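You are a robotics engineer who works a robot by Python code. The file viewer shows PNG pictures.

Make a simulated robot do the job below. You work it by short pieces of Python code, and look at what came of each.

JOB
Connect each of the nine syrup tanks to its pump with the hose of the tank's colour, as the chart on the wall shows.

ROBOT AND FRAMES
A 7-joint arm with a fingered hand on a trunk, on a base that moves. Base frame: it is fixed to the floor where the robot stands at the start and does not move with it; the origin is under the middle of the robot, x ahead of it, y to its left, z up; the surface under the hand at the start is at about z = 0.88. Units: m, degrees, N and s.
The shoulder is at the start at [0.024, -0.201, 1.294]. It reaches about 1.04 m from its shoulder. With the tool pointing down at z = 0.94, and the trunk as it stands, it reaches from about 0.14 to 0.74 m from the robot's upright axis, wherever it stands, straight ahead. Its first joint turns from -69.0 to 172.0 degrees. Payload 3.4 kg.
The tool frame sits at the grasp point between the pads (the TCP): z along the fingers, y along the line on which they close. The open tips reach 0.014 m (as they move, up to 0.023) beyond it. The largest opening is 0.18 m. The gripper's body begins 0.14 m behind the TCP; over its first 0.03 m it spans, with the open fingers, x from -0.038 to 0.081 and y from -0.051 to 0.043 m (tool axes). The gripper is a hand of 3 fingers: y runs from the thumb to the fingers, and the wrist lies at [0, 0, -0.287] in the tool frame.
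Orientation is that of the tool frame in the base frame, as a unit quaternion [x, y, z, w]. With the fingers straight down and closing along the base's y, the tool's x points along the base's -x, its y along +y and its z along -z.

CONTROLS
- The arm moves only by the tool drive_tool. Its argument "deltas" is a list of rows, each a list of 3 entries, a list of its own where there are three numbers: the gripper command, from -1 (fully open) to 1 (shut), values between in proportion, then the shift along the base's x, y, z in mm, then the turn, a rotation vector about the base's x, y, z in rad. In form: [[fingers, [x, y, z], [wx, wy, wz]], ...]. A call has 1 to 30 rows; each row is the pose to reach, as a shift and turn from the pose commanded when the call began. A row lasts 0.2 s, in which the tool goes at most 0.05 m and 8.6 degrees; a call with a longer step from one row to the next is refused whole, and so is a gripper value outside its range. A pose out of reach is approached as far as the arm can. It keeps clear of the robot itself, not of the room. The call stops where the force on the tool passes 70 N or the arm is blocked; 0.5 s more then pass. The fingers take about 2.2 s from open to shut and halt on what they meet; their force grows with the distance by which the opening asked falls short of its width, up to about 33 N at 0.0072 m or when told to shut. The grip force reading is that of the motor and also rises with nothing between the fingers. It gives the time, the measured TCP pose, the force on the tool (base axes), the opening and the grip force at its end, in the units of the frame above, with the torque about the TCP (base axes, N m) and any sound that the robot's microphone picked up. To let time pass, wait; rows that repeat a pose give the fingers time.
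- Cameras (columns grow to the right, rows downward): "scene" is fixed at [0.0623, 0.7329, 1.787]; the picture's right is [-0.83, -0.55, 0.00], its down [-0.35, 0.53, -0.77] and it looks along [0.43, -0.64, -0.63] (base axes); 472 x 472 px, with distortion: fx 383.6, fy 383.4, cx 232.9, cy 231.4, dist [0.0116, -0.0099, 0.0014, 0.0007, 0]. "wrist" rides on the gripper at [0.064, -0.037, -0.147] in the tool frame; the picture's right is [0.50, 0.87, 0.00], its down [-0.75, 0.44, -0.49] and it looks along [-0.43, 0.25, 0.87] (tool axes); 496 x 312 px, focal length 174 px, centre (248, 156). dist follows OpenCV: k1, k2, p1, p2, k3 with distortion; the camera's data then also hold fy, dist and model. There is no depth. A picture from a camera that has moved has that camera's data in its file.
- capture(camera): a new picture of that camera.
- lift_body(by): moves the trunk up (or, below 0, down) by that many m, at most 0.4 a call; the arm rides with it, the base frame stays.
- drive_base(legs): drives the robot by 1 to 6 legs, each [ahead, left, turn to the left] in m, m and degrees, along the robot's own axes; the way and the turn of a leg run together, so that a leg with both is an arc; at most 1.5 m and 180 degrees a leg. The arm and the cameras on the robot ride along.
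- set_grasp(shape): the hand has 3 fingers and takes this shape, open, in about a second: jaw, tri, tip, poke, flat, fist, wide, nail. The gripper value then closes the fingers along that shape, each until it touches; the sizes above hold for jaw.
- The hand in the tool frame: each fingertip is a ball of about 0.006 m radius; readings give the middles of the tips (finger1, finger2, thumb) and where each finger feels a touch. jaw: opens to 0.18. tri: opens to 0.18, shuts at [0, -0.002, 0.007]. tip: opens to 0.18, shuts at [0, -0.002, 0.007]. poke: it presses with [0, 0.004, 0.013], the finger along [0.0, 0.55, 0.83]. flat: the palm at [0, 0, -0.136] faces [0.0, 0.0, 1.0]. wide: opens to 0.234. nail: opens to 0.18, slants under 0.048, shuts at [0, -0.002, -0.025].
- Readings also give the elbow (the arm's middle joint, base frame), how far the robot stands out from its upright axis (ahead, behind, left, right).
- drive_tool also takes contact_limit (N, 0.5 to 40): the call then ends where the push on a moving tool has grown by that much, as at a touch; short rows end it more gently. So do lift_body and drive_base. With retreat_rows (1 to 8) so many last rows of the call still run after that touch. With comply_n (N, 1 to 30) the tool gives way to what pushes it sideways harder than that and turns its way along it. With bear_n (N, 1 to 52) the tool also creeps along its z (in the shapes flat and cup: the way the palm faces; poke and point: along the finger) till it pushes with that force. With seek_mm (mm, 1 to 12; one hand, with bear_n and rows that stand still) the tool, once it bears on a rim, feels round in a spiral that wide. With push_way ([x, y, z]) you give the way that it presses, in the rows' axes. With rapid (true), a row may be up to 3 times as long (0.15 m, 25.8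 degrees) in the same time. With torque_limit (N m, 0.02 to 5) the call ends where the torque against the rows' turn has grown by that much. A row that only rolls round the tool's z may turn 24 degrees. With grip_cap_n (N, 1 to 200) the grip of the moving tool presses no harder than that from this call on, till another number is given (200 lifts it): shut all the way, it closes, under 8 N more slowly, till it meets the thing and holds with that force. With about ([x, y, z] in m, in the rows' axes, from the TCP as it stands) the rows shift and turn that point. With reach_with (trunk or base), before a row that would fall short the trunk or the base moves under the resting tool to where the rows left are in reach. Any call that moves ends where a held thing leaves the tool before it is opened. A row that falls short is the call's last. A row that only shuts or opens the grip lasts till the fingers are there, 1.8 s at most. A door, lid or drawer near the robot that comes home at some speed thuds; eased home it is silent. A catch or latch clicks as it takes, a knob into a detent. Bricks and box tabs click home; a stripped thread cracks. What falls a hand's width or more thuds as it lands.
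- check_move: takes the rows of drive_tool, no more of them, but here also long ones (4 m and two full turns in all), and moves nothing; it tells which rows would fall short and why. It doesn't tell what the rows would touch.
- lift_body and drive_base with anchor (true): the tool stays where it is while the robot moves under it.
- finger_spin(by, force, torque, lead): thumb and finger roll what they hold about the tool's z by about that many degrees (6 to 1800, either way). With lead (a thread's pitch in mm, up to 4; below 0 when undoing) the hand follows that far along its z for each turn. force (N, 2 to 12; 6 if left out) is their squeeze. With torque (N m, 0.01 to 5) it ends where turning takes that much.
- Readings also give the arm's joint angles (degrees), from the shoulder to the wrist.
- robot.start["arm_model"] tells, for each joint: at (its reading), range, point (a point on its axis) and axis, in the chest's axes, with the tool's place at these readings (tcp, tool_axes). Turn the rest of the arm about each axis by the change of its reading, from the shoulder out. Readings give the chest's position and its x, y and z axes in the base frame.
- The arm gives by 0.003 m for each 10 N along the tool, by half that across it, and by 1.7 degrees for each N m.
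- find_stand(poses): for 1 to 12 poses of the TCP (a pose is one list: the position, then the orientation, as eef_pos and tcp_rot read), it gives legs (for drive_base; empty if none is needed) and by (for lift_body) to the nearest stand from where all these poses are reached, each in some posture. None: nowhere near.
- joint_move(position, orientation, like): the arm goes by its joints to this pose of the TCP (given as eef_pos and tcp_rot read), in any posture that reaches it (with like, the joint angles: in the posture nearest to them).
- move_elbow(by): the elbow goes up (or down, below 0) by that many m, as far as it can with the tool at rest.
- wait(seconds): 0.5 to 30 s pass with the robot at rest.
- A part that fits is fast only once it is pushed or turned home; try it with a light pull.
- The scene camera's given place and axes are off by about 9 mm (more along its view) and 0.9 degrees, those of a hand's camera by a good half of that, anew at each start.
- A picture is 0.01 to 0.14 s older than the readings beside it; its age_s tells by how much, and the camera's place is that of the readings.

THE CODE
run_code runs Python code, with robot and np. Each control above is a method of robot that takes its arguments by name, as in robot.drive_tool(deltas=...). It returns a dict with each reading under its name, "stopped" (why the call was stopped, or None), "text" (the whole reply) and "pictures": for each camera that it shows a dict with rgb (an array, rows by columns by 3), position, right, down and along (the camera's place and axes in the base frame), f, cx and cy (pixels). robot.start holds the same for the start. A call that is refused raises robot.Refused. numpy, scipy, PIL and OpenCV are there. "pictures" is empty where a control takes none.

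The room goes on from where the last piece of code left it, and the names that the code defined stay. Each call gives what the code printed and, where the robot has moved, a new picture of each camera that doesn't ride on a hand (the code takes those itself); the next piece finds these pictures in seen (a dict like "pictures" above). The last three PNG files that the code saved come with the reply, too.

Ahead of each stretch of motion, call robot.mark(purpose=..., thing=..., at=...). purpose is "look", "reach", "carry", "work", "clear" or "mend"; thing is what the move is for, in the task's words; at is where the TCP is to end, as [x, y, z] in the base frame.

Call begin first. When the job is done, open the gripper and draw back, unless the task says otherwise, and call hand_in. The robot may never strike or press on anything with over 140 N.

Request:
begin()

```text
The code runs in /workdir/runs/start0.
time: 0.0
eef_pos: [0.3685, -0.3727, 1.2898]
tcp_rot: [0.0, 1.0, 0.001, -0.001]
ft_force: [0.6, 0.0, 0.5]
moment: [-0.01, 0.02, 0.03]
gripper_width: 0.1797
grip_force: 0.0
shape: jaw
fingertips: [[0.0833, 0.0483, 0.0066], [-0.083, 0.0483, 0.0067], [-0.0002, -0.0958, 0.0071]]
joint angles: [0.5, 121.3, 19.5, 101.9, -55.2, 99.7, 110.5]
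elbow: [0.0591, -0.5252, 1.5035]
trunk travel left (down, up): [-0.4, 0.142]
robot x, y, heading: [-0.0015, -0.0021, 0.0]
stands out: [0.462, 0.256, 0.237, 0.615]
chest position: [0.0065, -0.0075, 1.2934]
chest axes: [[0.9999, 0.0001, -0.0164], [0.0, 1.0, 0.0055], [0.0164, -0.0055, 0.9999]]
at 0 s; pictures: scene
```

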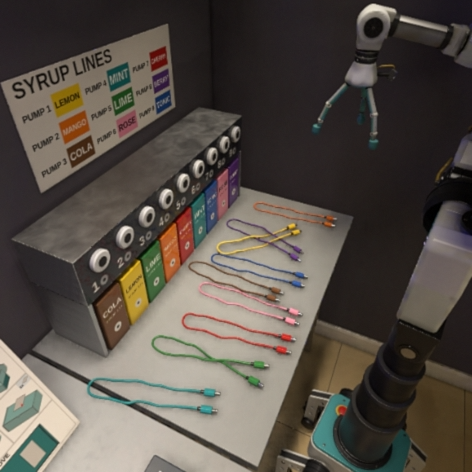

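```python
from PIL import Image
import cv2, json
print({k:(v if k not in('pictures',) else None) for k,v in robot.start.items()})
r=robot.capture(camera='scene'); p=r['pictures']['scene']
print({k:v for k,v in p.items() if k!='rgb'})
sc0=p
Image.fromarray(p['rgb']).resize((1416,1416),Image.LANCZOS).save('s0.png')
r=robot.capture(camera='wrist'); p=r['pictures']['wrist']
w0=p
print({k:v for k,v in p.items() if k!='rgb'})
Image.fromarray(p['rgb']).resize((1488,936),Image.LANCZOS).save('w0.png')
```

```text
{'stopped': None, 'text': 'time: 0.0\neef_pos: [0.3685, -0.3727, 1.2898]\ntcp_rot: [0.0, 1.0, 0.001, -0.001]\nft_force: [0.6, 0.0, 0.5]\nmoment: [-0.01, 0.02, 0.03]\ngripper_width: 0.1797\ngrip_force: 0.0\nshape: jaw\nfingertips: [[0.0833, 0.0483, 0.0066], [-0.083, 0.0483, 0.0067], [-0.0002, -0.0958, 0.0071]]\njoint angles: [0.5, 121.3, 19.5, 101.9, -55.2, 99.7, 110.5]\nelbow: [0.0591, -0.5252, 1.5035]\ntrunk travel left (down, up): [-0.4, 0.142]\nrobot x, y, heading: [-0.0015, -0.0021, 0.0]\nstands out: [0.462, 0.256, 0.237, 0.615]\nchest position: [0.0065, -0.0075, 1.2934]\nchest axes: [[0.9999, 0.0001, -0.0164], [0.0, 1.0, 0.0055], [0.0164, -0.0055, 0.9999]]', 'time': 0.0, 'eef_pos': [0.3685, -0.3727, 1.2898], 'tcp_rot': [0.0, 1.0, 0.001, -0.001], 'ft_force': [0.6, 0.0, 0.5], 'moment': [-0.01, 0.02, 0.03], 'gripper_width': 0.1797, 'grip_force': 0.0, 'shape': 'jaw', 'fingertips': [[0.0833, 0.0483, 0.0066], [-0.083, 0.0483, 0.0067], [-0.0002, -0.0958, 0.0071]], 'joint angles': [0.5, 121.3, 19.5, 101.9, -55.2, 99.7, 110.5], 'elbow': [0.0591, -0.5252, 1.5035], 'trunk travel left (down, up)': [-0.4, 0.142], 'robot x, y, heading': [-0.0015, -0.0021, 0.0], 'stands out': [0.462, 0.256, 0.237, 0.615], 'chest position': [0.0065, -0.0075, 1.2934], 'chest axes': [[0.9999, 0.0001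, -0.0164], [0.0, 1.0, 0.0055], [0.0164, -0.0055, 0.9999]], 'pictures': None, 'arm_model': {'at': [0.52, 121.32, 19.5, 101.89, -55.2, 99.66, 110.49], 'range': [[-66.0, 170.0], [-23.0, 147.0], [-147.0, 147.0], [2.0, 144.0], [-164.0, 164.0], [-115.0, 115.0], [-172.0, 172.0]], 'point': [[0.018, -0.1189, 0.0012], [0.018, -0.1938, 0.0016], [0.0174, -0.2921, 0.0622], [0.0461, -0.5158, 0.2129], [0.1568, -0.502, 0.2517], [0.3559, -0.3561, 0.2941], [0.3568, -0.3566, 0.2391]], 'axis': [[-0.0001, -1.0, 0.0055], [-0.9999, 0.0, -0.0105], [-0.0055, -0.8514, 0.5245], [-0.3422, 0.4944, 0.799], [0.9206, 0.3467, 0.1796], [-0.3499, 0.9367, -0.0152], [0.0166, -0.01, -0.9998]], 'slides': [False, False, False, False, False, False, False], 'tcp': [0.3607, -0.359, 0.007], 'tool_axes': [[-0.9999, -0.0001, -0.0166], [0.0001, 1.0, -0.01], [0.0166, -0.01, -0.9998]]}}
{'position': array([0.0623, 0.7329, 1.787 ]), 'right': array([-0.834 , -0.5518,  0.    ]), 'down': array([-0.3499,  0.5288, -0.7733]), 'along': array([ 0.4267, -0.6449, -0.6341]), 'f': 383.6, 'cx': 232.9, 'cy': 231.4, 'fy': 383.4, 'dist': array([ 0.0116, -0.0099,  0.0014,  0.0007,  0.    ]), 'model': 'radial', 'age_s': 0.07}
{'position': array([ 0.3064, -0.4096,  1.4376]), 'right': array([-0.5001,  0.866 ,  0.0012]), 'down': array([0.7545, 0.4351, 0.4913]), 'along': array([ 0.425 ,  0.2466, -0.8709]), 'f': 174.0, 'cx': 248.0, 'cy': 156.0, 'age_s': 0.033}
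at 0 s; pictures: s0.png, w0.png
```

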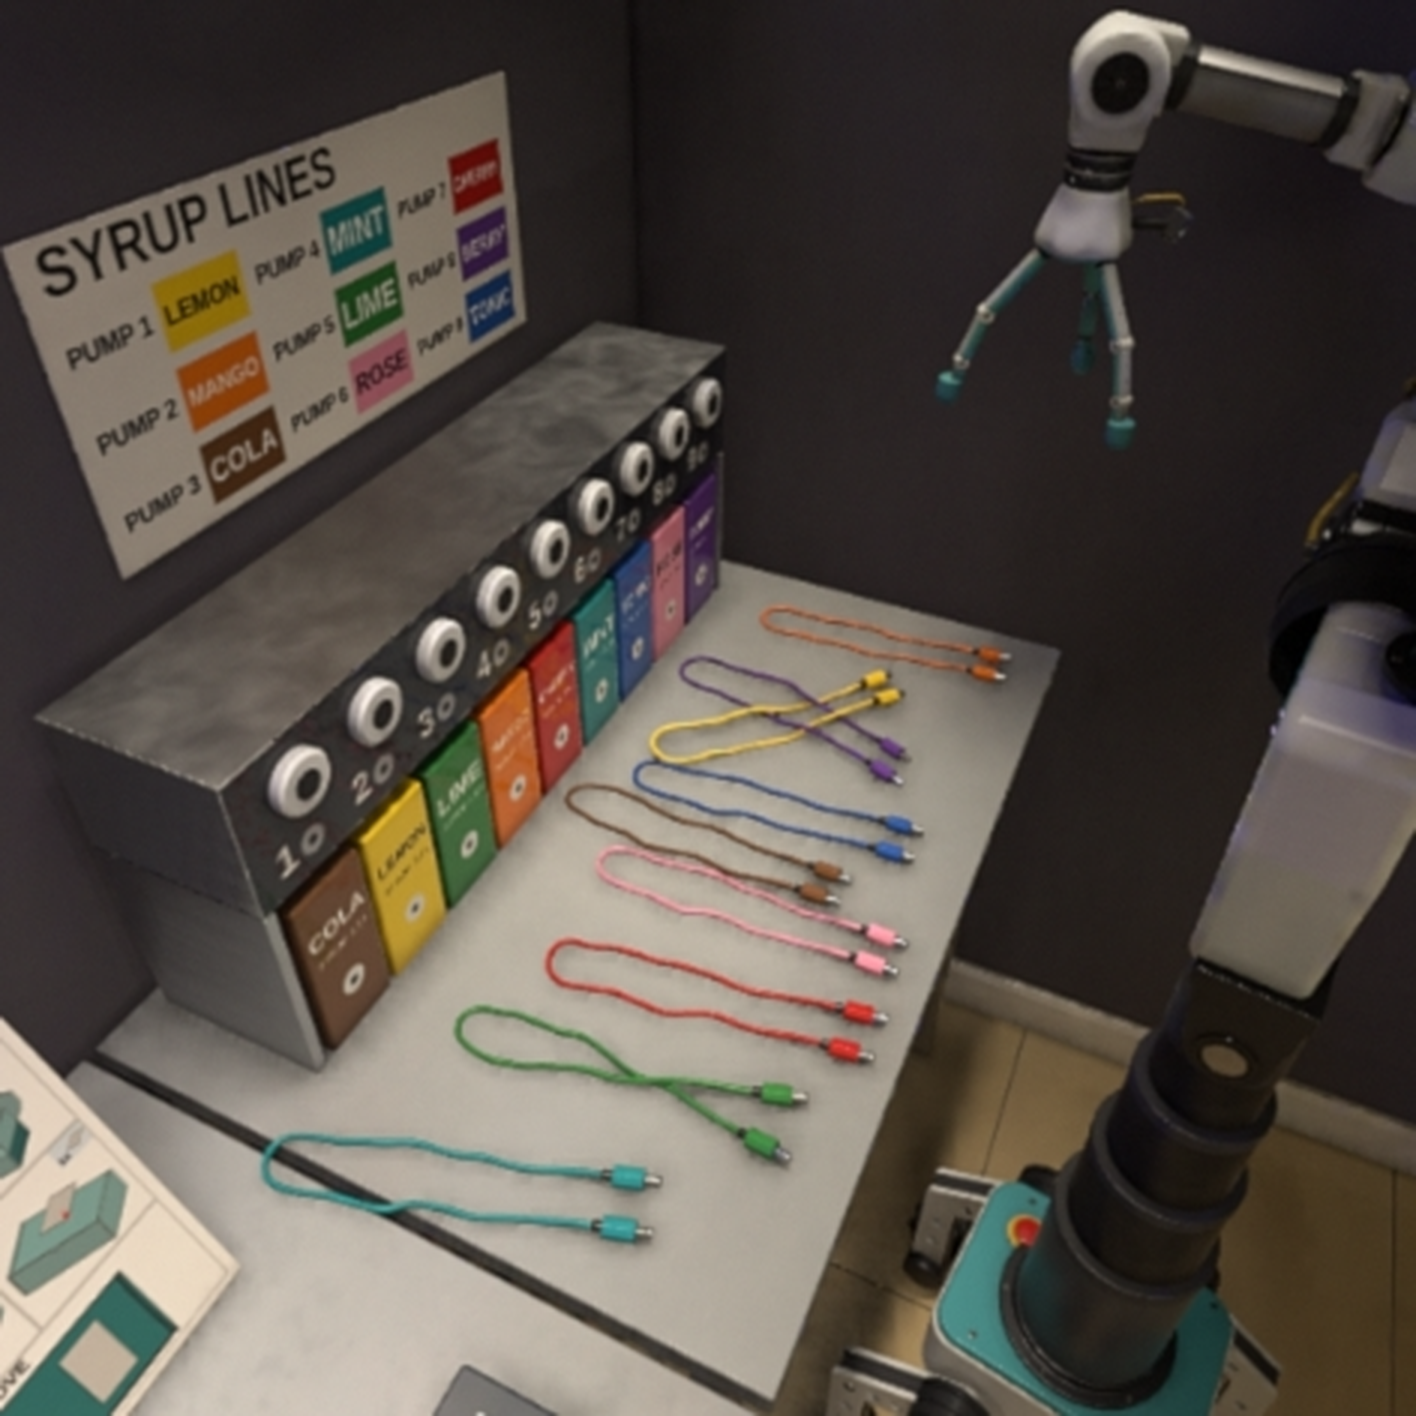

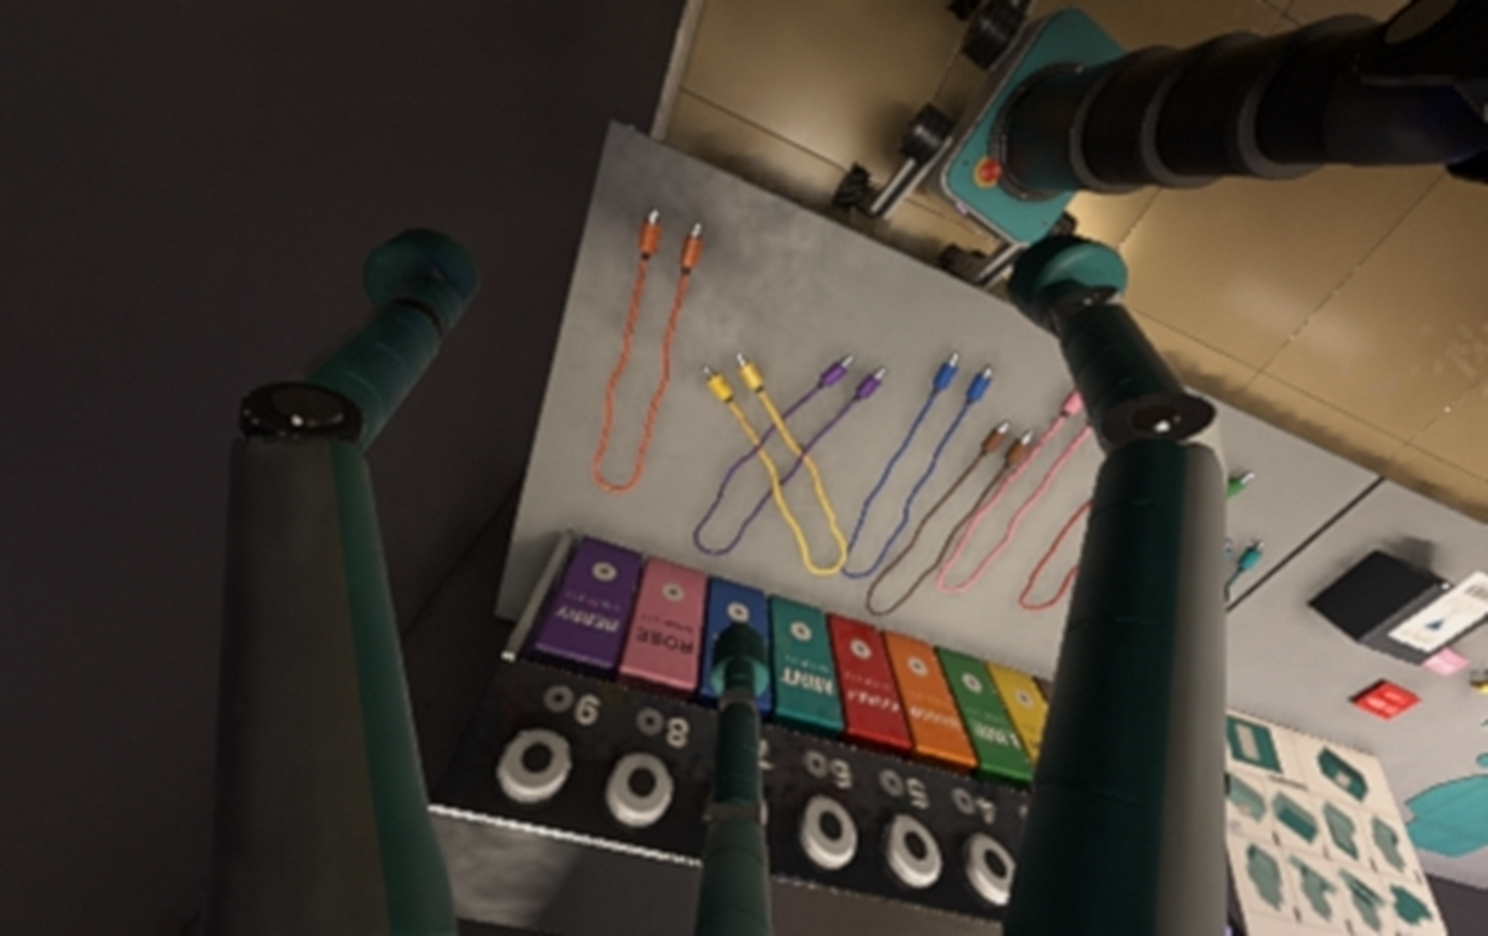

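```python
from scipy.spatial.transform import Rotation as Rot
def cap(cam,n=6):
    ims=[]
    for i in range(n):
        p=robot.capture(camera=cam)['pictures'][cam]
        ims.append(p['rgb'].astype(np.float32))
    p=dict(p); p['rgb']=np.mean(ims,0)
    return p
def crop(p,x0,y0,x1,y1,s,name,gamma=1.0,grid=10):
    im=p['rgb'] if isinstance(p,dict) else p
    im=(255*(np.clip(im,0,255)/255.)**gamma).astype(np.float32)
    M=np.array([[s,0,-(x0-0.5)*s-0.5],[0,s,-(y0-0.5)*s-0.5]],float)
    o=cv2.warpAffine(im,M,(int((x1-x0)*s),int((y1-y0)*s)),flags=cv2.INTER_CUBIC)
    o=np.clip(o,0,255).astype(np.uint8).copy()
    if grid:
        for x in range((x0//grid+1)*grid,x1,grid):
            X=int((x-x0+0.5)*s); cv2.line(o,(X,0),(X,8),(0,255,255),1); cv2.putText(o,str(x),(X-12,20),0,0.35,(0,255,255),1)
        for y in range((y0//grid+1)*grid,y1,grid):
            Y=int((y-y0+0.5)*s); cv2.line(o,(0,Y),(8,Y),(0,255,255),1); cv2.putText(o,str(y),(10,Y+4),0,0.35,(0,255,255),1)
    if name: Image.fromarray(o).save(name)
    return o
sc0=cap('scene',12); w0=cap('wrist',12)
crop(sc0,80,110,260,360,6,'a.png',0.8)
crop(sc0,170,190,350,430,6,'b.png',0.9)
crop(w0,140,50,400,310,5,'c.png',0.8)
```

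```text
at 0 s; pictures: a.png, b.png, c.png
```

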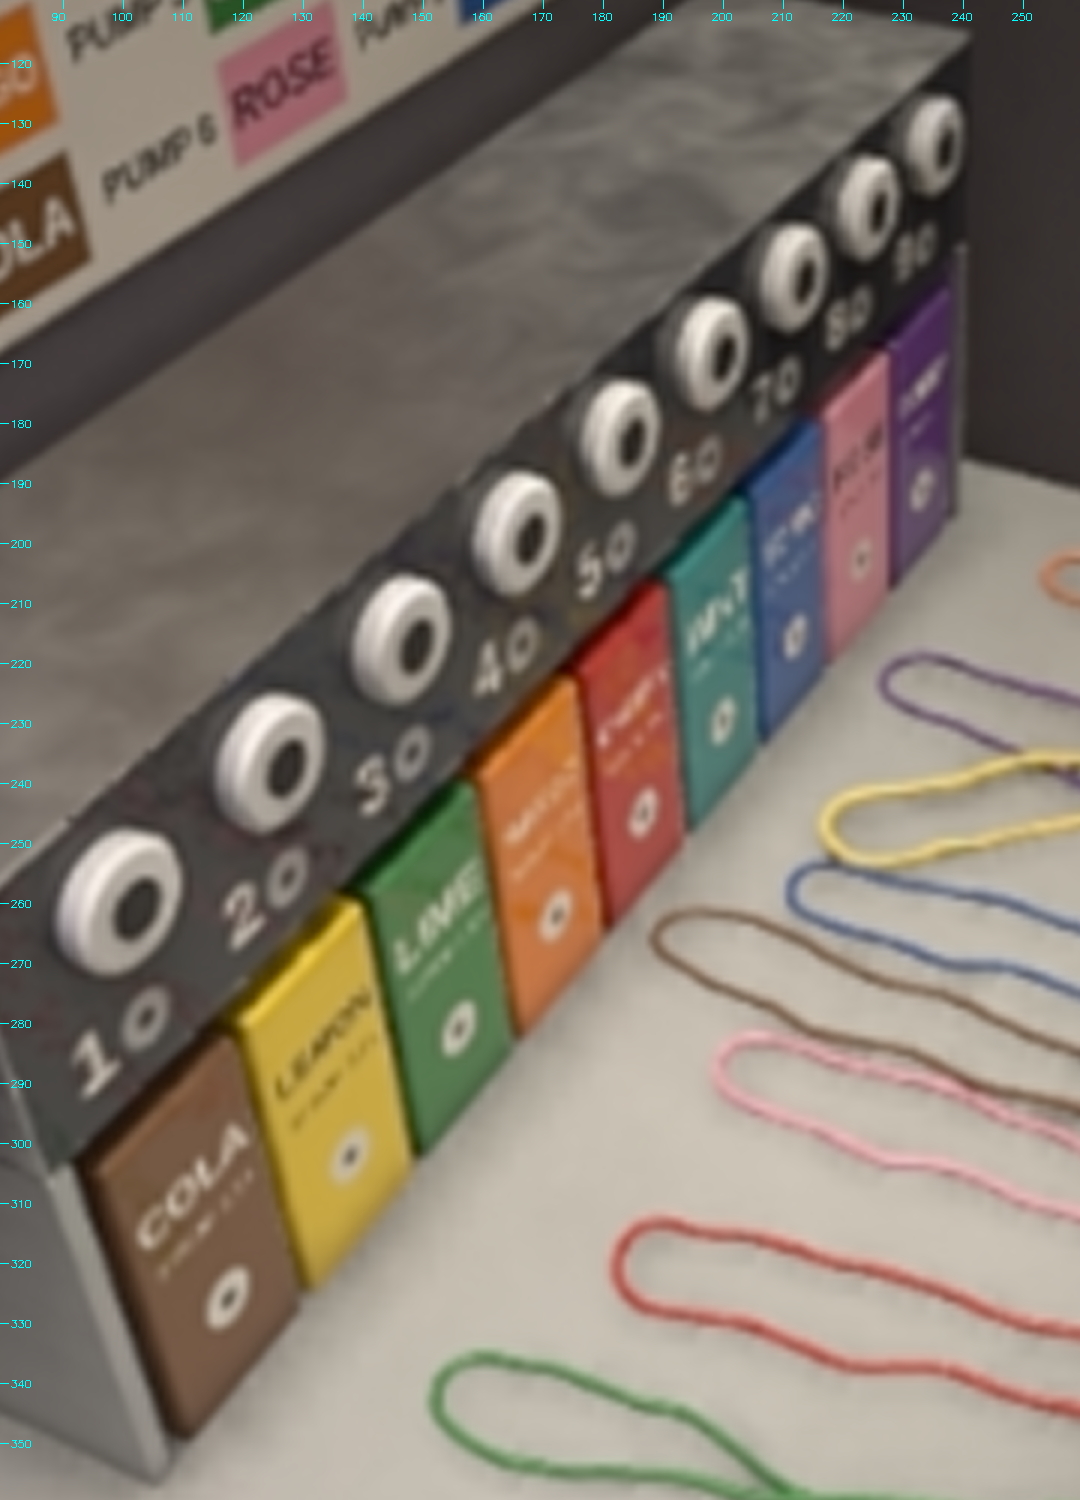

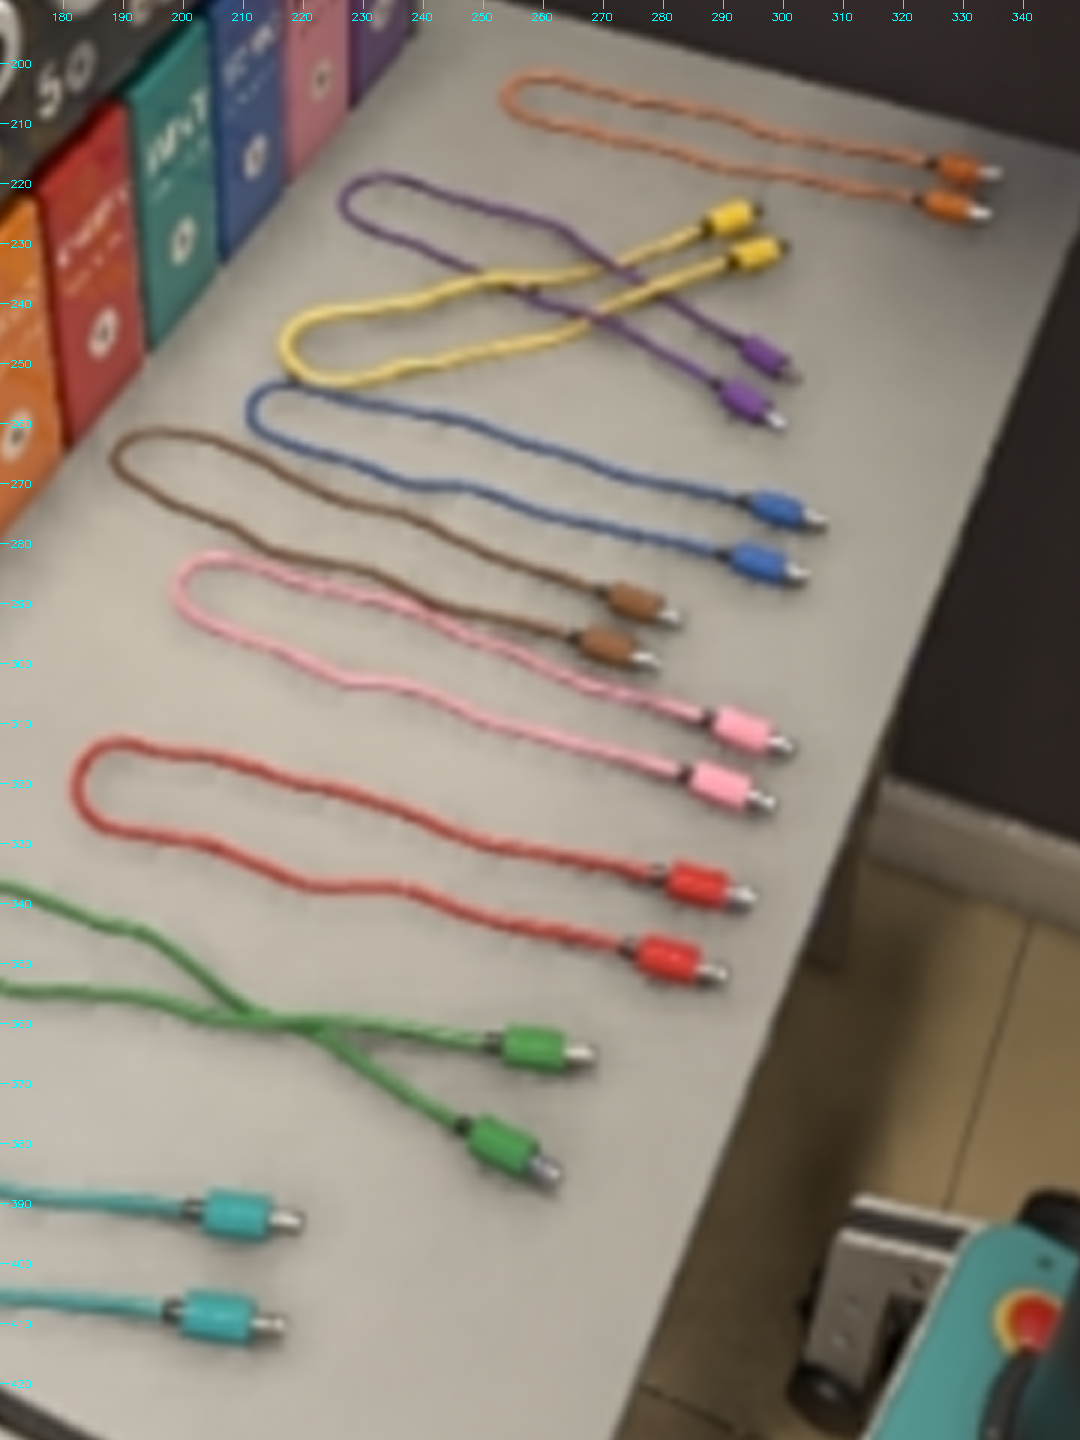

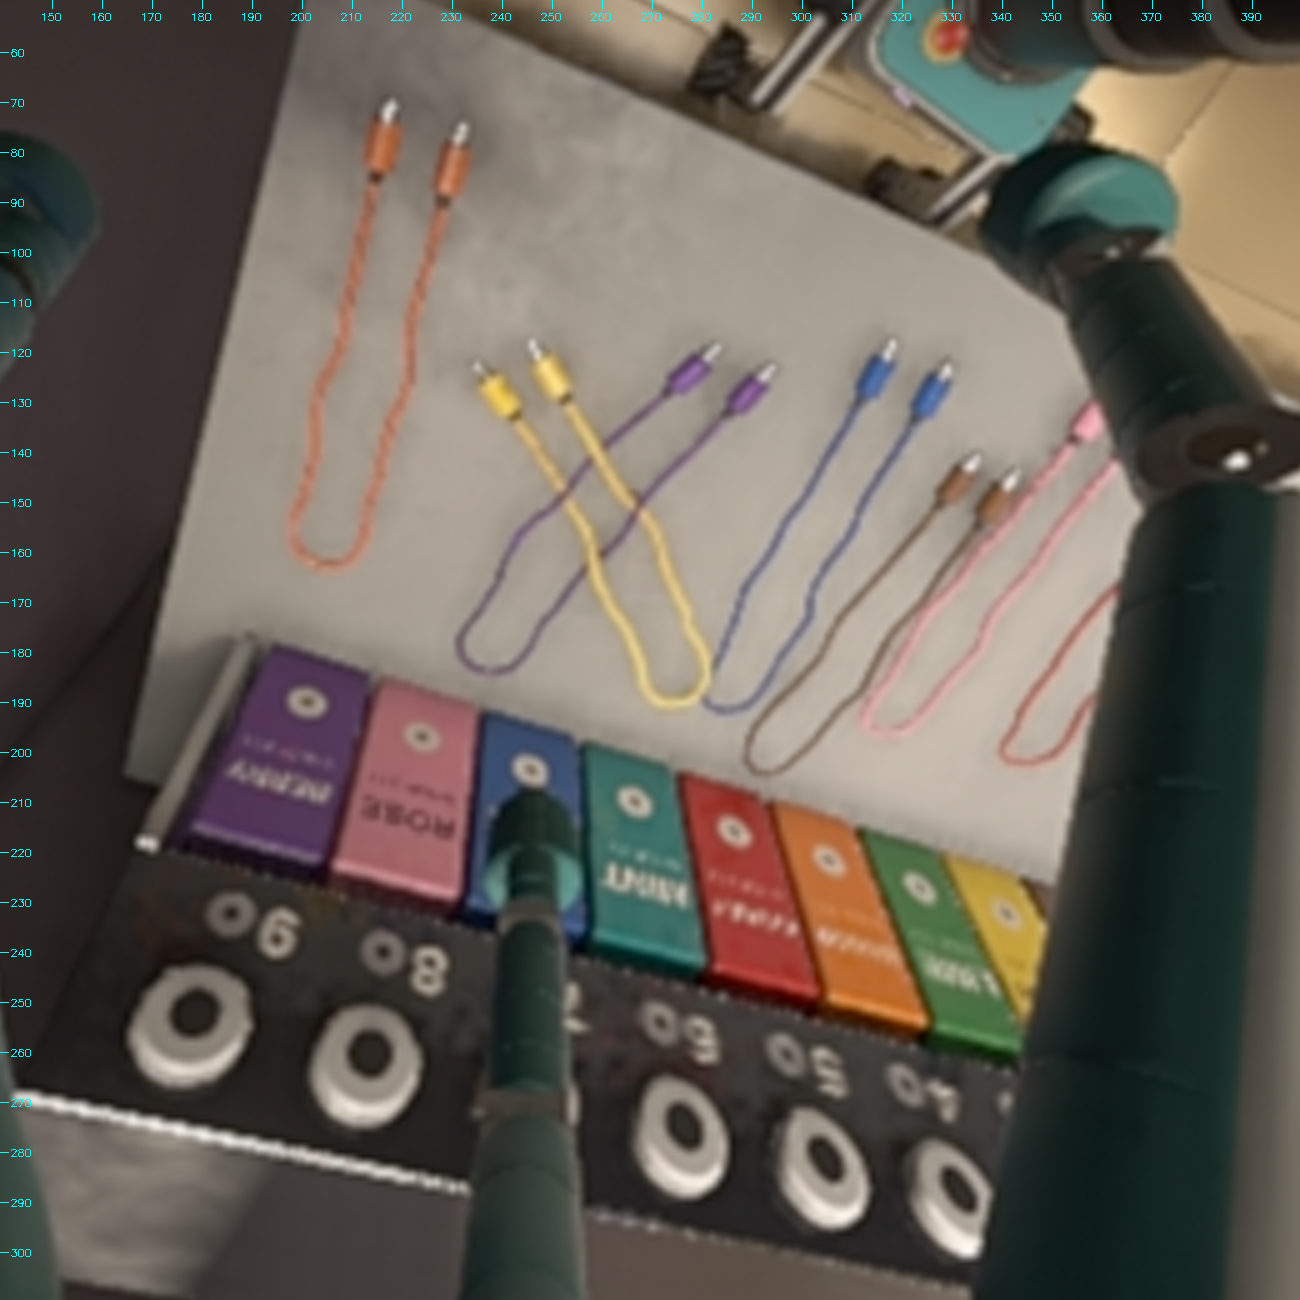

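```python
def ray(p,u,v):
    if 'dist' in p:
        K=np.array([[p['f'],0,p['cx']],[0,p['fy'],p['cy']],[0,0,1]])
        x,y=cv2.undistortPoints(np.array([[[u,v]]],float),K,p['dist'])[0,0]
    else: x,y=(u-p['cx'])/p['f'],(v-p['cy'])/p['f']
    d=x*np.array(p['right'])+y*np.array(p['down'])+np.array(p['along'])
    return np.array(p['position']),d/np.linalg.norm(d)
def proj(p,P):
    P=np.atleast_2d(P)-p['position']
    c=np.stack([P@p['right'],P@p['down'],P@p['along']],1)
    if 'dist' in p:
        K=np.array([[p['f'],0,p['cx']],[0,p['fy'],p['cy']],[0,0,1]])
        return cv2.projectPoints(c,np.zeros(3),np.zeros(3),K,p['dist'])[0][:,0]
    return np.stack([p['cx']+p['f']*c[:,0]/c[:,2],p['cy']+p['f']*c[:,1]/c[:,2]],1)
def onplane(p,u,v,ax,val):
    o,d=ray(p,u,v); return o+d*(val-o[ax])/d[ax]
def tri(rays):
    A=sum(np.eye(3)-np.outer(d,d) for o,d in rays); b=sum((np.eye(3)-np.outer(d,d))@o for o,d in rays)
    P=np.linalg.solve(A,b); return P,max(np.linalg.norm(np.cross(P-o,d)) for o,d in rays)
def unc(X,Y,x0,y0,s): return (X/s+x0-0.5,Y/s+y0-0.5)
np.set_printoptions(precision=4,suppress=True,linewidth=160)
tanks=['cola','lemon','lime','mango','cherry','mint','tonic','rose','berry']
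S={};W={}
for n,xy in zip(tanks,[(228,1297),(350,1155),(458,1029),(556,915),(643,812),(722,720),(795,635),(861,559),(922,488)]): S[n]=unc(*xy,80,110,6)
for n,xy in zip(range(1,10),[(146,1017),(287,877),(411,753),(521,643),(619,545),(706,460),(785,381),(857,310),(924,243)]): S[n]=unc(*xy,80,110,6)
for n,xy in dict(berry=(307,702),rose=(422,736),tonic=(530,769),mint=(634,801),cherry=(734,830),mango=(828,859),lime=(920,887),lemon=(1007,913)).items(): W[n]=unc(*xy,140,50,5)
for n,xy in {9:(231,914),8:(383,952),6:(661,1022),5:(787,1054),4:(907,1084)}.items(): W[n]=unc(*xy,140,50,5)
for n,xy in dict(o1=(957,167),o2=(947,207),y1=(730,216),y2=(758,253),v1=(763,356),v2=(744,399),b1=(777,509),b2=(758,565),c1=(634,601),c2=(608,646),p1=(741,730),p2=(720,786),r1=(696,885),r2=(667,959),g1=(533,1047),g2=(502,1146),m1=(235,1215),m2=(217,1317)).items(): S[n]=unc(*xy,170,190,6)
for n,xy in dict(o1=(382,147),o2=(452,171),y1=(497,396),y2=(551,376),v1=(688,375),v2=(748,394),b1=(875,377),b2=(930,398),c1=(955,485),c2=(995,503)).items(): W[n]=unc(*xy,140,50,5)
for n in S:
    if n in W: print(n,*tri([ray(sc0,*S[n]),ray(w0,*W[n])]))
for n in S:
    if isinstance(n,str) and len(n)==2: print(n,onplane(sc0,*S[n],2,0.888))
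```

```text
lemon [0.6839 0.2823 0.9348] 0.0024547730920368173
lime [0.6968 0.1928 0.9343] 0.0026071903455555587
mango [0.7098 0.1021 0.9335] 0.0028997653510454482
cherry [0.7221 0.0125 0.9338] 0.0037660657676800314
mint [ 0.7353 -0.0774  0.9335] 0.0035585103864694744
tonic [ 0.7474 -0.1676  0.9337] 0.004136306994296255
rose [ 0.7595 -0.2566  0.9335] 0.004416786781281913
berry [ 0.772  -0.3464  0.9339] 0.004490419953091727
4 [0.7089 0.1021 1.1159] 0.002061906089181063
5 [0.7219 0.012  1.1158] 0.002393146370042746
6 [ 0.7348 -0.077   1.1148] 0.002379831559632182
8 [ 0.7608 -0.2569  1.1138] 0.002839161241835126
9 [ 0.7724 -0.3468  1.1148] 0.0033890123711865215
o1 [ 0.4028 -0.4629  0.8843] 0.003449275741121388
o2 [ 0.3932 -0.4217  0.883 ] 0.002485895513208996
y1 [ 0.5018 -0.3321  0.8872] 0.002082742353244721
y2 [ 0.471  -0.308   0.8879] 0.0016090964018633308
v1 [ 0.4272 -0.2286  0.8837] 0.00253313191022363
v2 [ 0.4182 -0.1868  0.886 ] 0.003220276533398675
b1 [ 0.3658 -0.1202  0.8839] 0.0022481827937717537
b2 [ 0.3576 -0.0782  0.883 ] 0.0010632021071310422
c1 [ 0.3988 -0.0183  0.8842] 0.001937730896312234
c2 [0.3951 0.0164 0.8846] 0.00186744553664775
o1 [ 0.405  -0.4581  0.888 ]
o2 [ 0.3939 -0.4154  0.888 ]
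y1 [ 0.5037 -0.3317  0.888 ]
y2 [ 0.4727 -0.3083  0.888 ]
v1 [ 0.4281 -0.2243  0.888 ]
v2 [ 0.4208 -0.1851  0.888 ]
b1 [ 0.3668 -0.1164  0.888 ]
b2 [ 0.3571 -0.0737  0.888 ]
c1 [ 0.3994 -0.0152  0.888 ]
c2 [0.3958 0.0189 0.888 ]
p1 [0.3153 0.0299 0.888 ]
p2 [0.3085 0.0659 0.888 ]
r1 [0.2922 0.1222 0.888 ]
r2 [0.285  0.1642 0.888 ]
g1 [0.3127 0.2349 0.888 ]
g2 [0.3003 0.2815 0.888 ]
m1 [0.3754 0.3671 0.888 ]
m2 [0.3566 0.4047 0.888 ]
at 0 s; pictures: none, as the robot has not moved
```

```python
crop(sc0,300,0,420,160,8,'a.png',0.6)
crop(w0,0,0,496,312,3,'b.png',0.5,grid=20)
crop(sc0,0,15,185,200,6,'c.png',0.8,grid=0)
```

```text
at 0 s; pictures: a.png, b.png, c.png
```

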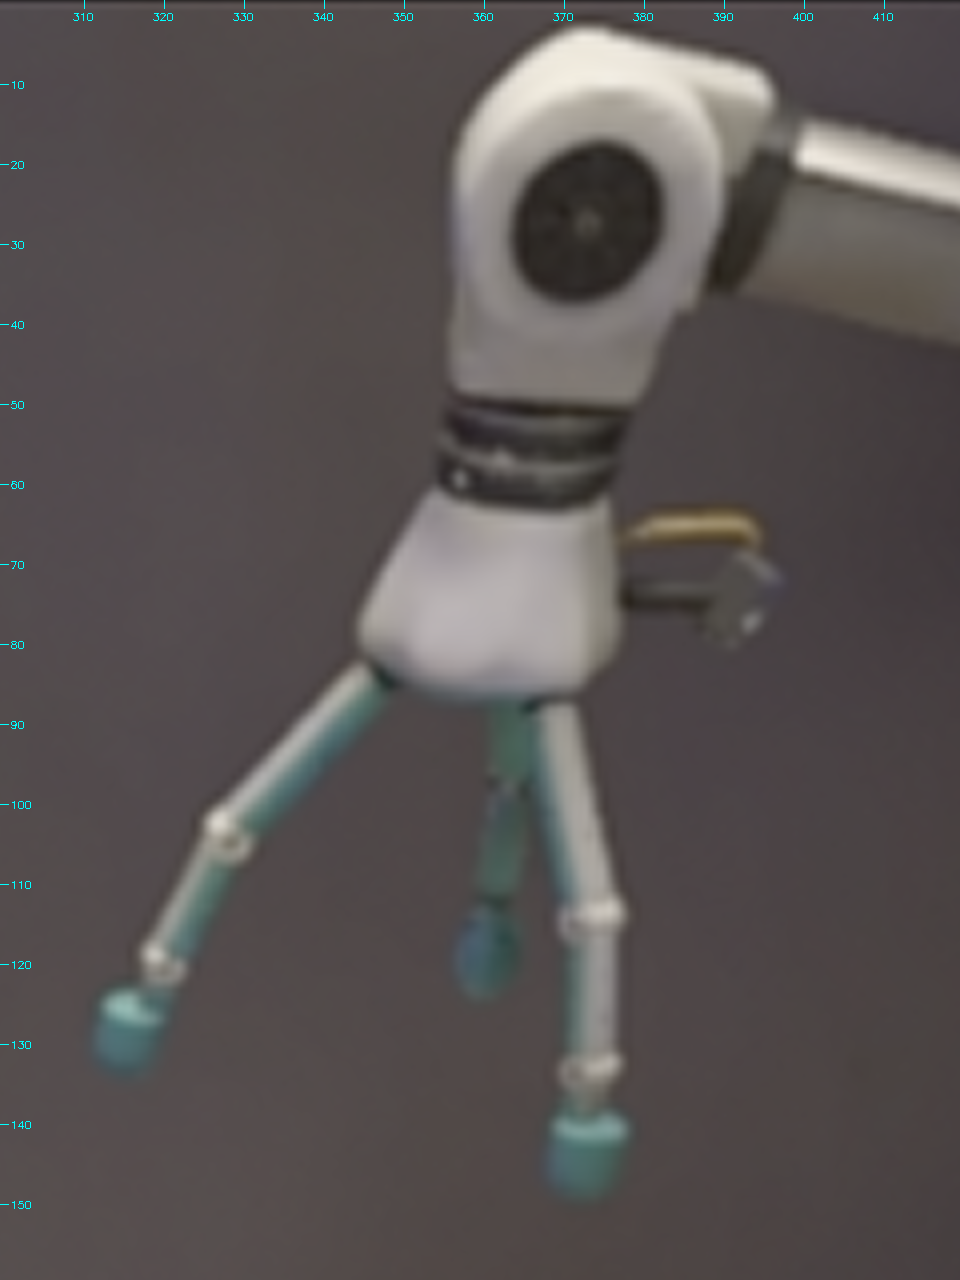

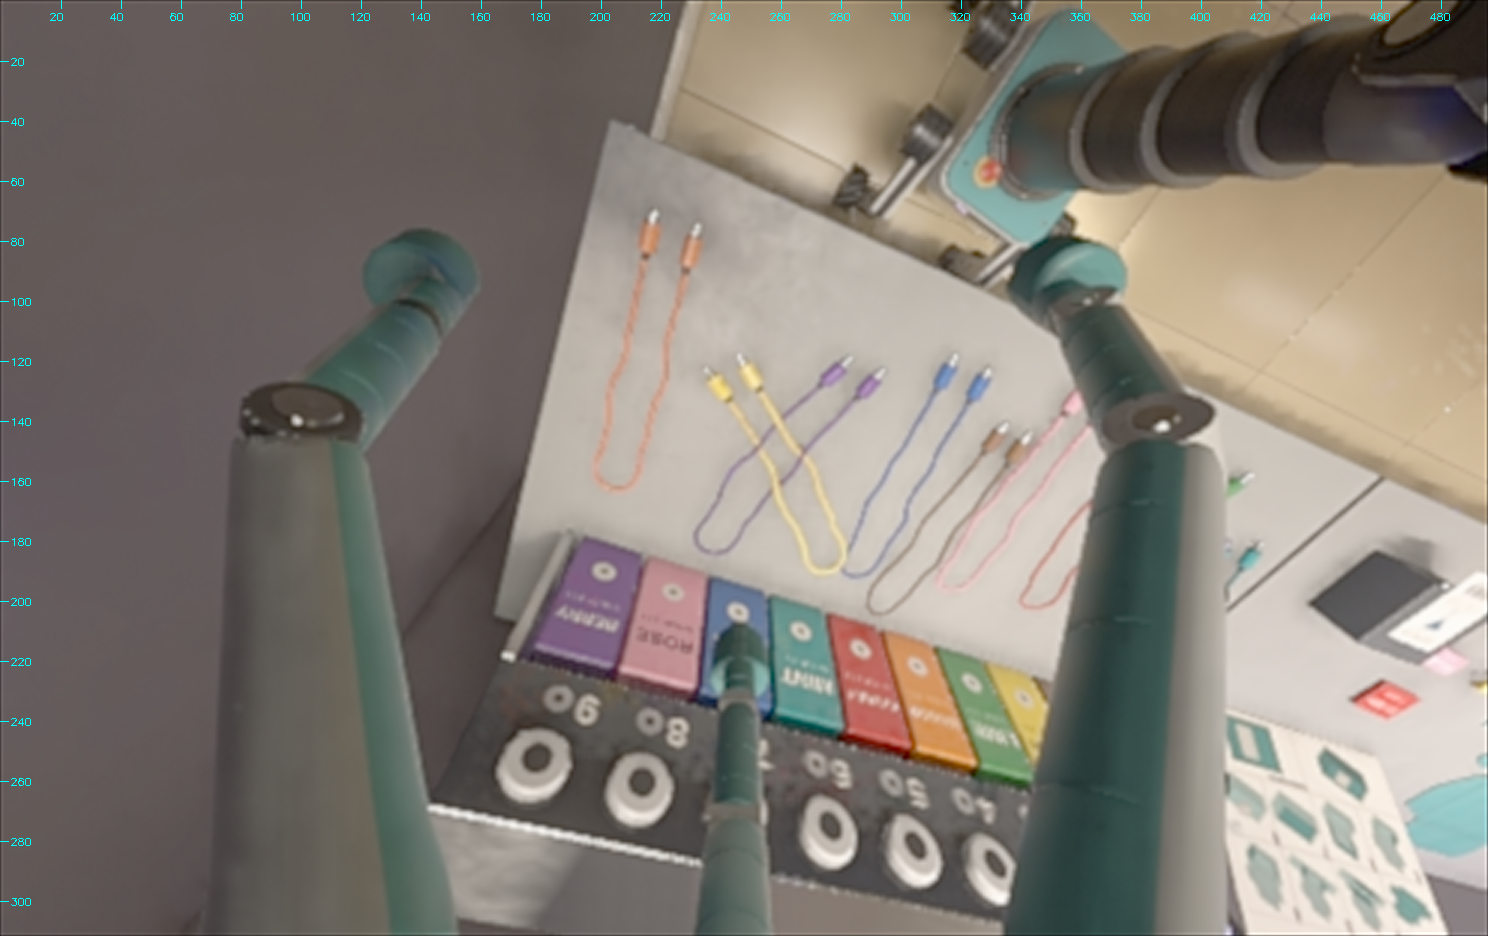

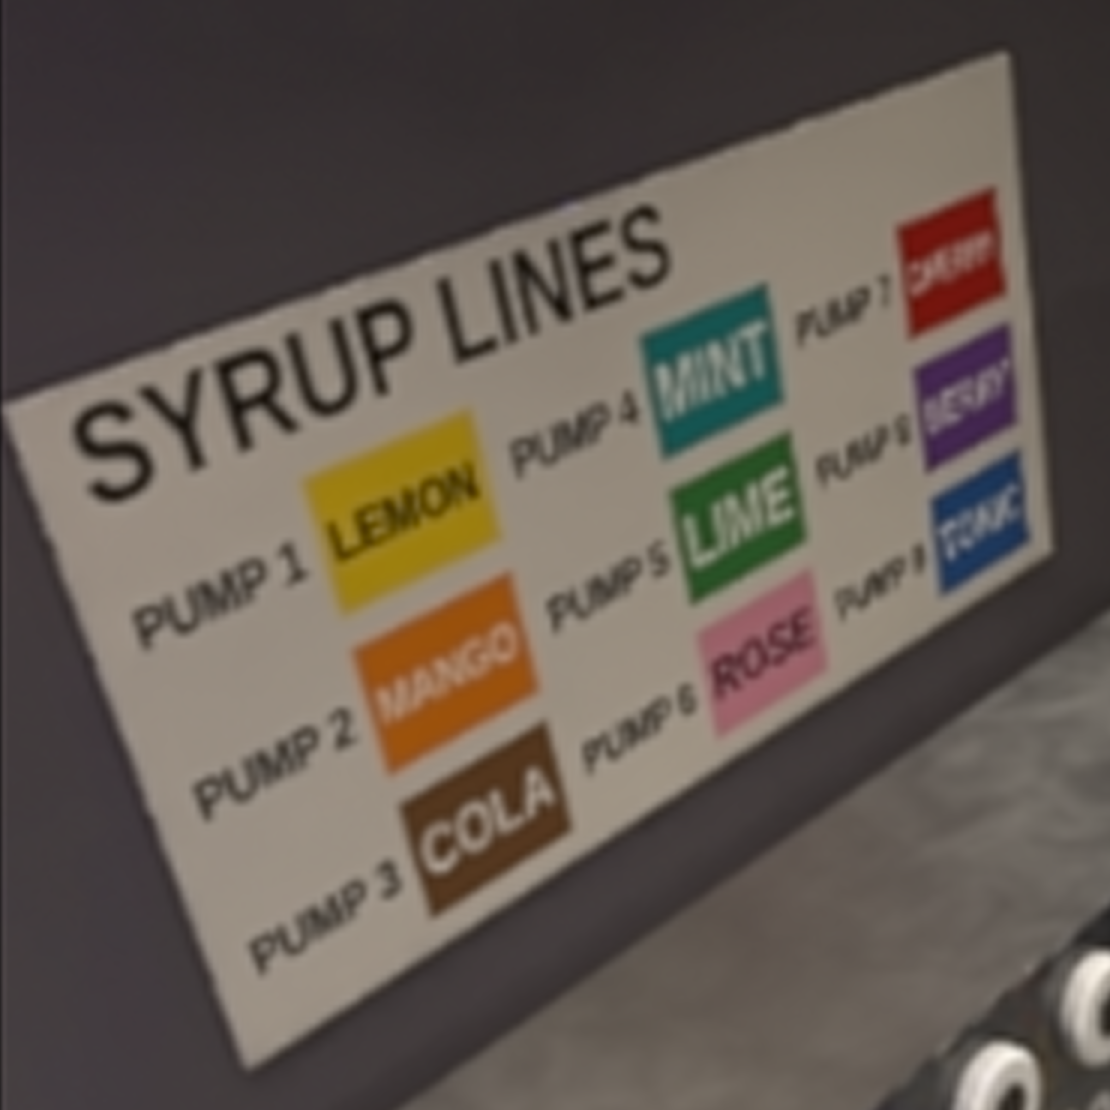

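```python
print('table corners wrist',onplane(w0,204,40.5,2,0.877),onplane(w0,165,204,2,0.877))
print('table corners scene',onplane(sc0,1060/3,652/3,2,0.877),onplane(sc0,772/3,1400/3,2,0.877),onplane(sc0,95/3,1052/3,2,0.877),onplane(sc0,725/3,560/3,2,0.877))
print('baseboard wrist',onplane(w0,222,46,2,0.0),onplane(w0,233,0,2,0.0))
print('baseboard scene',onplane(sc0,945/3,1000/3,2,0.0),onplane(sc0,1410/3,1180/3,2,0.0))
yaw=np.radians(8.0); N=np.array([np.cos(yaw),np.sin(yaw),0]); L=np.array([-np.sin(yaw),np.cos(yaw),0])
def onface(p,u,v,off=0,P0=np.array([0.722,0.012,0.934])):
    o,d=ray(p,u,v); return o+d*((P0-off*N-o)@N)/(d@N)
print('rack top',onface(sc0,220/3,788/3),onface(sc0,724/3,346/3), 'bottom',onface(sc0,322/3,1068/3))
print('head', tri([ray(sc0,*unc(945,147,80,110,6)),ray(w0,*unc(196,1012,140,50,5))]), tri([ray(sc0,*unc(530,541,80,110,6)),ray(w0,*unc(960,1190,140,50,5))]))
print('wall corner',onplane(sc0,637/3,300/3,1,-0.7))
for n in tanks+list(range(1,10)): print(n,onface(sc0,*S[n]))
import inspect
print([m for m in dir(robot) if not m.startswith('_')])
r=robot.check_move(deltas=[[0,[0,0,-200],[0,0,0]]]);print(r)
```

```text
table corners wrist [ 0.3301 -0.5319  0.877 ] [ 0.9704 -0.445   0.877 ]
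table corners scene [ 0.33   -0.5252  0.877 ] [0.1944 0.4391 0.877 ] [0.8486 0.5324 0.877 ] [ 0.8127 -0.4705  0.877 ]
baseboard wrist [ 0.3341 -0.6017  0.    ] [ 0.078  -0.6487  0.    ]
baseboard scene [ 0.3943 -0.5928  0.    ] [-0.3711 -0.6883  0.    ]
rack top [0.6629 0.4324 1.225 ] [ 0.7812 -0.4091  1.2281] bottom [0.663  0.4321 0.88  ]
head (array([ 0.7589, -0.3488,  1.1806]), np.float64(0.0037813135148690026)) (array([0.696, 0.101, 1.181]), np.float64(0.0007449659156978684))
wall corner [ 1.1262 -0.7     1.1232]
cola [0.6713 0.3731 0.9389]
lemon [0.6838 0.2838 0.939 ]
lime [0.6963 0.195  0.9393]
mango [0.7089 0.1051 0.9394]
cherry [0.7214 0.0163 0.9408]
mint [ 0.7339 -0.0724  0.9411]
tonic [ 0.7465 -0.1624  0.9413]
rose [ 0.759  -0.2514  0.941 ]
berry [ 0.7716 -0.341   0.9412]
1 [0.6715 0.3713 1.1171]
2 [0.684  0.2821 1.1173]
3 [0.6966 0.1926 1.1179]
4 [0.7092 0.1031 1.1186]
5 [0.7218 0.0136 1.1192]
6 [ 0.7342 -0.0746  1.1187]
7 [ 0.7467 -0.1634  1.1193]
8 [ 0.7592 -0.2526  1.1192]
9 [ 0.772  -0.3436  1.1198]
['Refused', 'start']
{'stopped': None, 'text': 'every row is in reach\nfingertips at the last pose, as now bent (base frame): [[0.285, -0.324, 1.084], [0.451, -0.324, 1.084], [0.368, -0.468, 1.084]]', 'every row is in reach': '', 'fingertips at the last pose, as now bent (base frame)': [[0.285, -0.324, 1.084], [0.451, -0.324, 1.084], [0.368, -0.468, 1.084]], 'pictures': {}}
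at 0 s; pictures: scene
```

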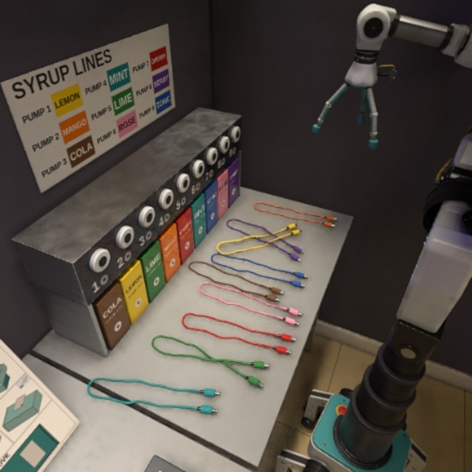

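```python
from scipy.optimize import least_squares
AM=robot.start['arm_model']
q0=np.array(AM['at']);PT=np.array(AM['point']);AX=np.array(AM['axis']);AX/=np.linalg.norm(AX,axis=1)[:,None]
RNG=np.array(AM['range']);TCP0=np.array(AM['tcp']);R0=np.array(AM['tool_axes']).T
def rotm(a,t):
    K=np.array([[0,-a[2],a[1]],[a[2],0,-a[0]],[-a[1],a[0],0]]);return np.eye(3)+np.sin(t)*K+(1-np.cos(t))*K@K
def fk(q,full=False):
    R=np.eye(3);t=np.zeros(3);pts=[];axs=[]
    for i in range(7):
        pts.append(R@PT[i]+t);axs.append(R@AX[i])
        Ri=rotm(AX[i],np.radians(q[i]-q0[i]));t=t+R@(PT[i]-Ri@PT[i]);R=R@Ri
    if full: return R@TCP0+t,R@R0,np.array(pts),np.array(axs)
    return R@TCP0+t,R@R0
CA=np.array(robot.start['chest axes']).T; CP=np.array(robot.start['chest position'])
p,R=fk(q0);print(CP+CA@p,CA@R)
Z=np.array([0,0,1.])
def Rtool(yaw,th):
    # yaw: heading of plug tip (deg, base frame); th: lean of the tool from vertical
    f=np.array([np.cos(np.radians(yaw)),np.sin(np.radians(yaw)),0]);s,c=np.sin(np.radians(th)),np.cos(np.radians(th))
    z=s*f-c*Z;y=-c*f-s*Z;return np.stack([np.cross(y,z),y,z],1)
def room(n,l,z): return n*N+l*L+z*Z
def toroom(P): P=np.asarray(P);return np.stack([P@N,P@L,P[...,2]],-1)
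def ik(P,R,q,cp,ca,it=60,center=0.0):
    Pc=ca.T@(P-cp);Rc=ca.T@R;q=np.array(q,float)
    mid=RNG.mean(1);half=(RNG[:,1]-RNG[:,0])/2
    for k in range(it):
        p,Rr,pts,axs=fk(q,True)
        e=np.r_[Pc-p,0.3*Rot.from_matrix(Rc@Rr.T).as_rotvec()]
        J=np.vstack([np.cross(axs,p-pts).T,0.3*axs.T])
        Ji=J.T@np.linalg.inv(J@J.T+1e-4*np.eye(6))
        g=-((q-mid)/half)**7*center
        dq=np.degrees(Ji@e)+(np.eye(7)-Ji@J)@g*(k<it-8)
        m=np.abs(dq).max()
        if m>20:dq*=20/m
        q=np.clip(q+dq,RNG[:,0],RNG[:,1])
        if center==0 and np.linalg.norm(e)<1e-4:break
    return q,np.linalg.norm(e)
def chest(n,l,head,dz):
    Rz=rotm(Z,np.radians(head));return room(n,l,0)+Rz@np.array([0.008,-0.005,1.2934+dz]),Rz@CA
rng=np.random.default_rng(0)
def sols(P,R,cp,ca,n=24):
    out=[]
    for i in range(n):
        q,e=ik(P,R,rng.uniform(RNG[:,0],RNG[:,1]),cp,ca,80,center=25)
        if e<1e-3 and not any(np.abs(q-o).max()<15 for o in out): out.append(q)
    return out
cp,ca=chest(0,0.15,8,0.14)
for name,P,yw in [('red',[0.29,0.14,0.886],188),('blue',[0.36,-0.1,0.886],190),('mint',[0.37,0.38,0.886],200),('orange',[0.4,-0.44,0.886],190),('t5',[0.70,0.01,0.934],8),('p5',[0.70,0.01,1.115],8)]:
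    print(name)
    for q in sols(np.array(P),Rtool(yw,48),cp,ca):
        print('   ',q.round(0),'margin',np.minimum(q-RNG[:,0],RNG[:,1]-q).min().round(0),'elbow',toroom(cp+ca@fk(q,True)[2][3]).round(2))
```

```text
[ 0.3673 -0.3665  1.2925] [[-1.0001 -0.0001  0.0002]
 [-0.0001  1.0001 -0.0045]
 [-0.0002 -0.0045 -1.    ]]
red
    [  62.   22. -105.   65.  -71.   91. -139.] margin 24.0 elbow [ 0.34 -0.16  1.25]
blue
    [  63.   41. -103.   59.  -79.   98. -164.] margin 8.0 elbow [ 0.3  -0.28  1.28]
    [ 79. -20. 123.  80.  52.  78. 132.] margin 3.0 elbow [0.39 0.05 1.34]
    [  68.   42. -106.   82.  107.  -95.   37.] margin 20.0 elbow [ 0.3  -0.28  1.31]
mint
orange
t5
    [ 44.  48. -82.  96.   2. -47. -97.] margin 48.0 elbow [ 0.22 -0.32  1.23]
    [  52.   49.  -74.   91. -159.   45.   64.] margin 5.0 elbow [ 0.24 -0.32  1.27]
    [ 94. -23. 140.  91. -21. -45.  59.] margin 0.0 elbow [0.39 0.08 1.43]
    [ 17. -20.  18.  94.  -8. -58. 158.] margin 3.0 elbow [0.16 0.07 1.09]
    [  27.   40.  -36.   91. -160.   50.   37.] margin 4.0 elbow [ 0.18 -0.28  1.17]
p5
    [  79.   57.  -87.  104. -139.   56.   62.] margin 25.0 elbow [ 0.26 -0.36  1.39]
    [121. -23. 147. 104. -42. -40.  66.] margin 0.0 elbow [0.35 0.09 1.59]
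    [  54.   55.  -72.  116.   22.  -64. -110.] margin 28.0 elbow [ 0.23 -0.35  1.29]
    [-60. 140.  20. 114.  11. -39. -53.] margin 6.0 elbow [ 0.3  -0.29  1.55]
    [ 27. -20.  13. 109. -13. -83. 162.] margin 3.0 elbow [0.22 0.08 1.12]
    [ -62.  139.   39.  104. -139.   39.   96.] margin 4.0 elbow [ 0.31 -0.28  1.55]
at 0 s; pictures: none, as the robot has not moved
```

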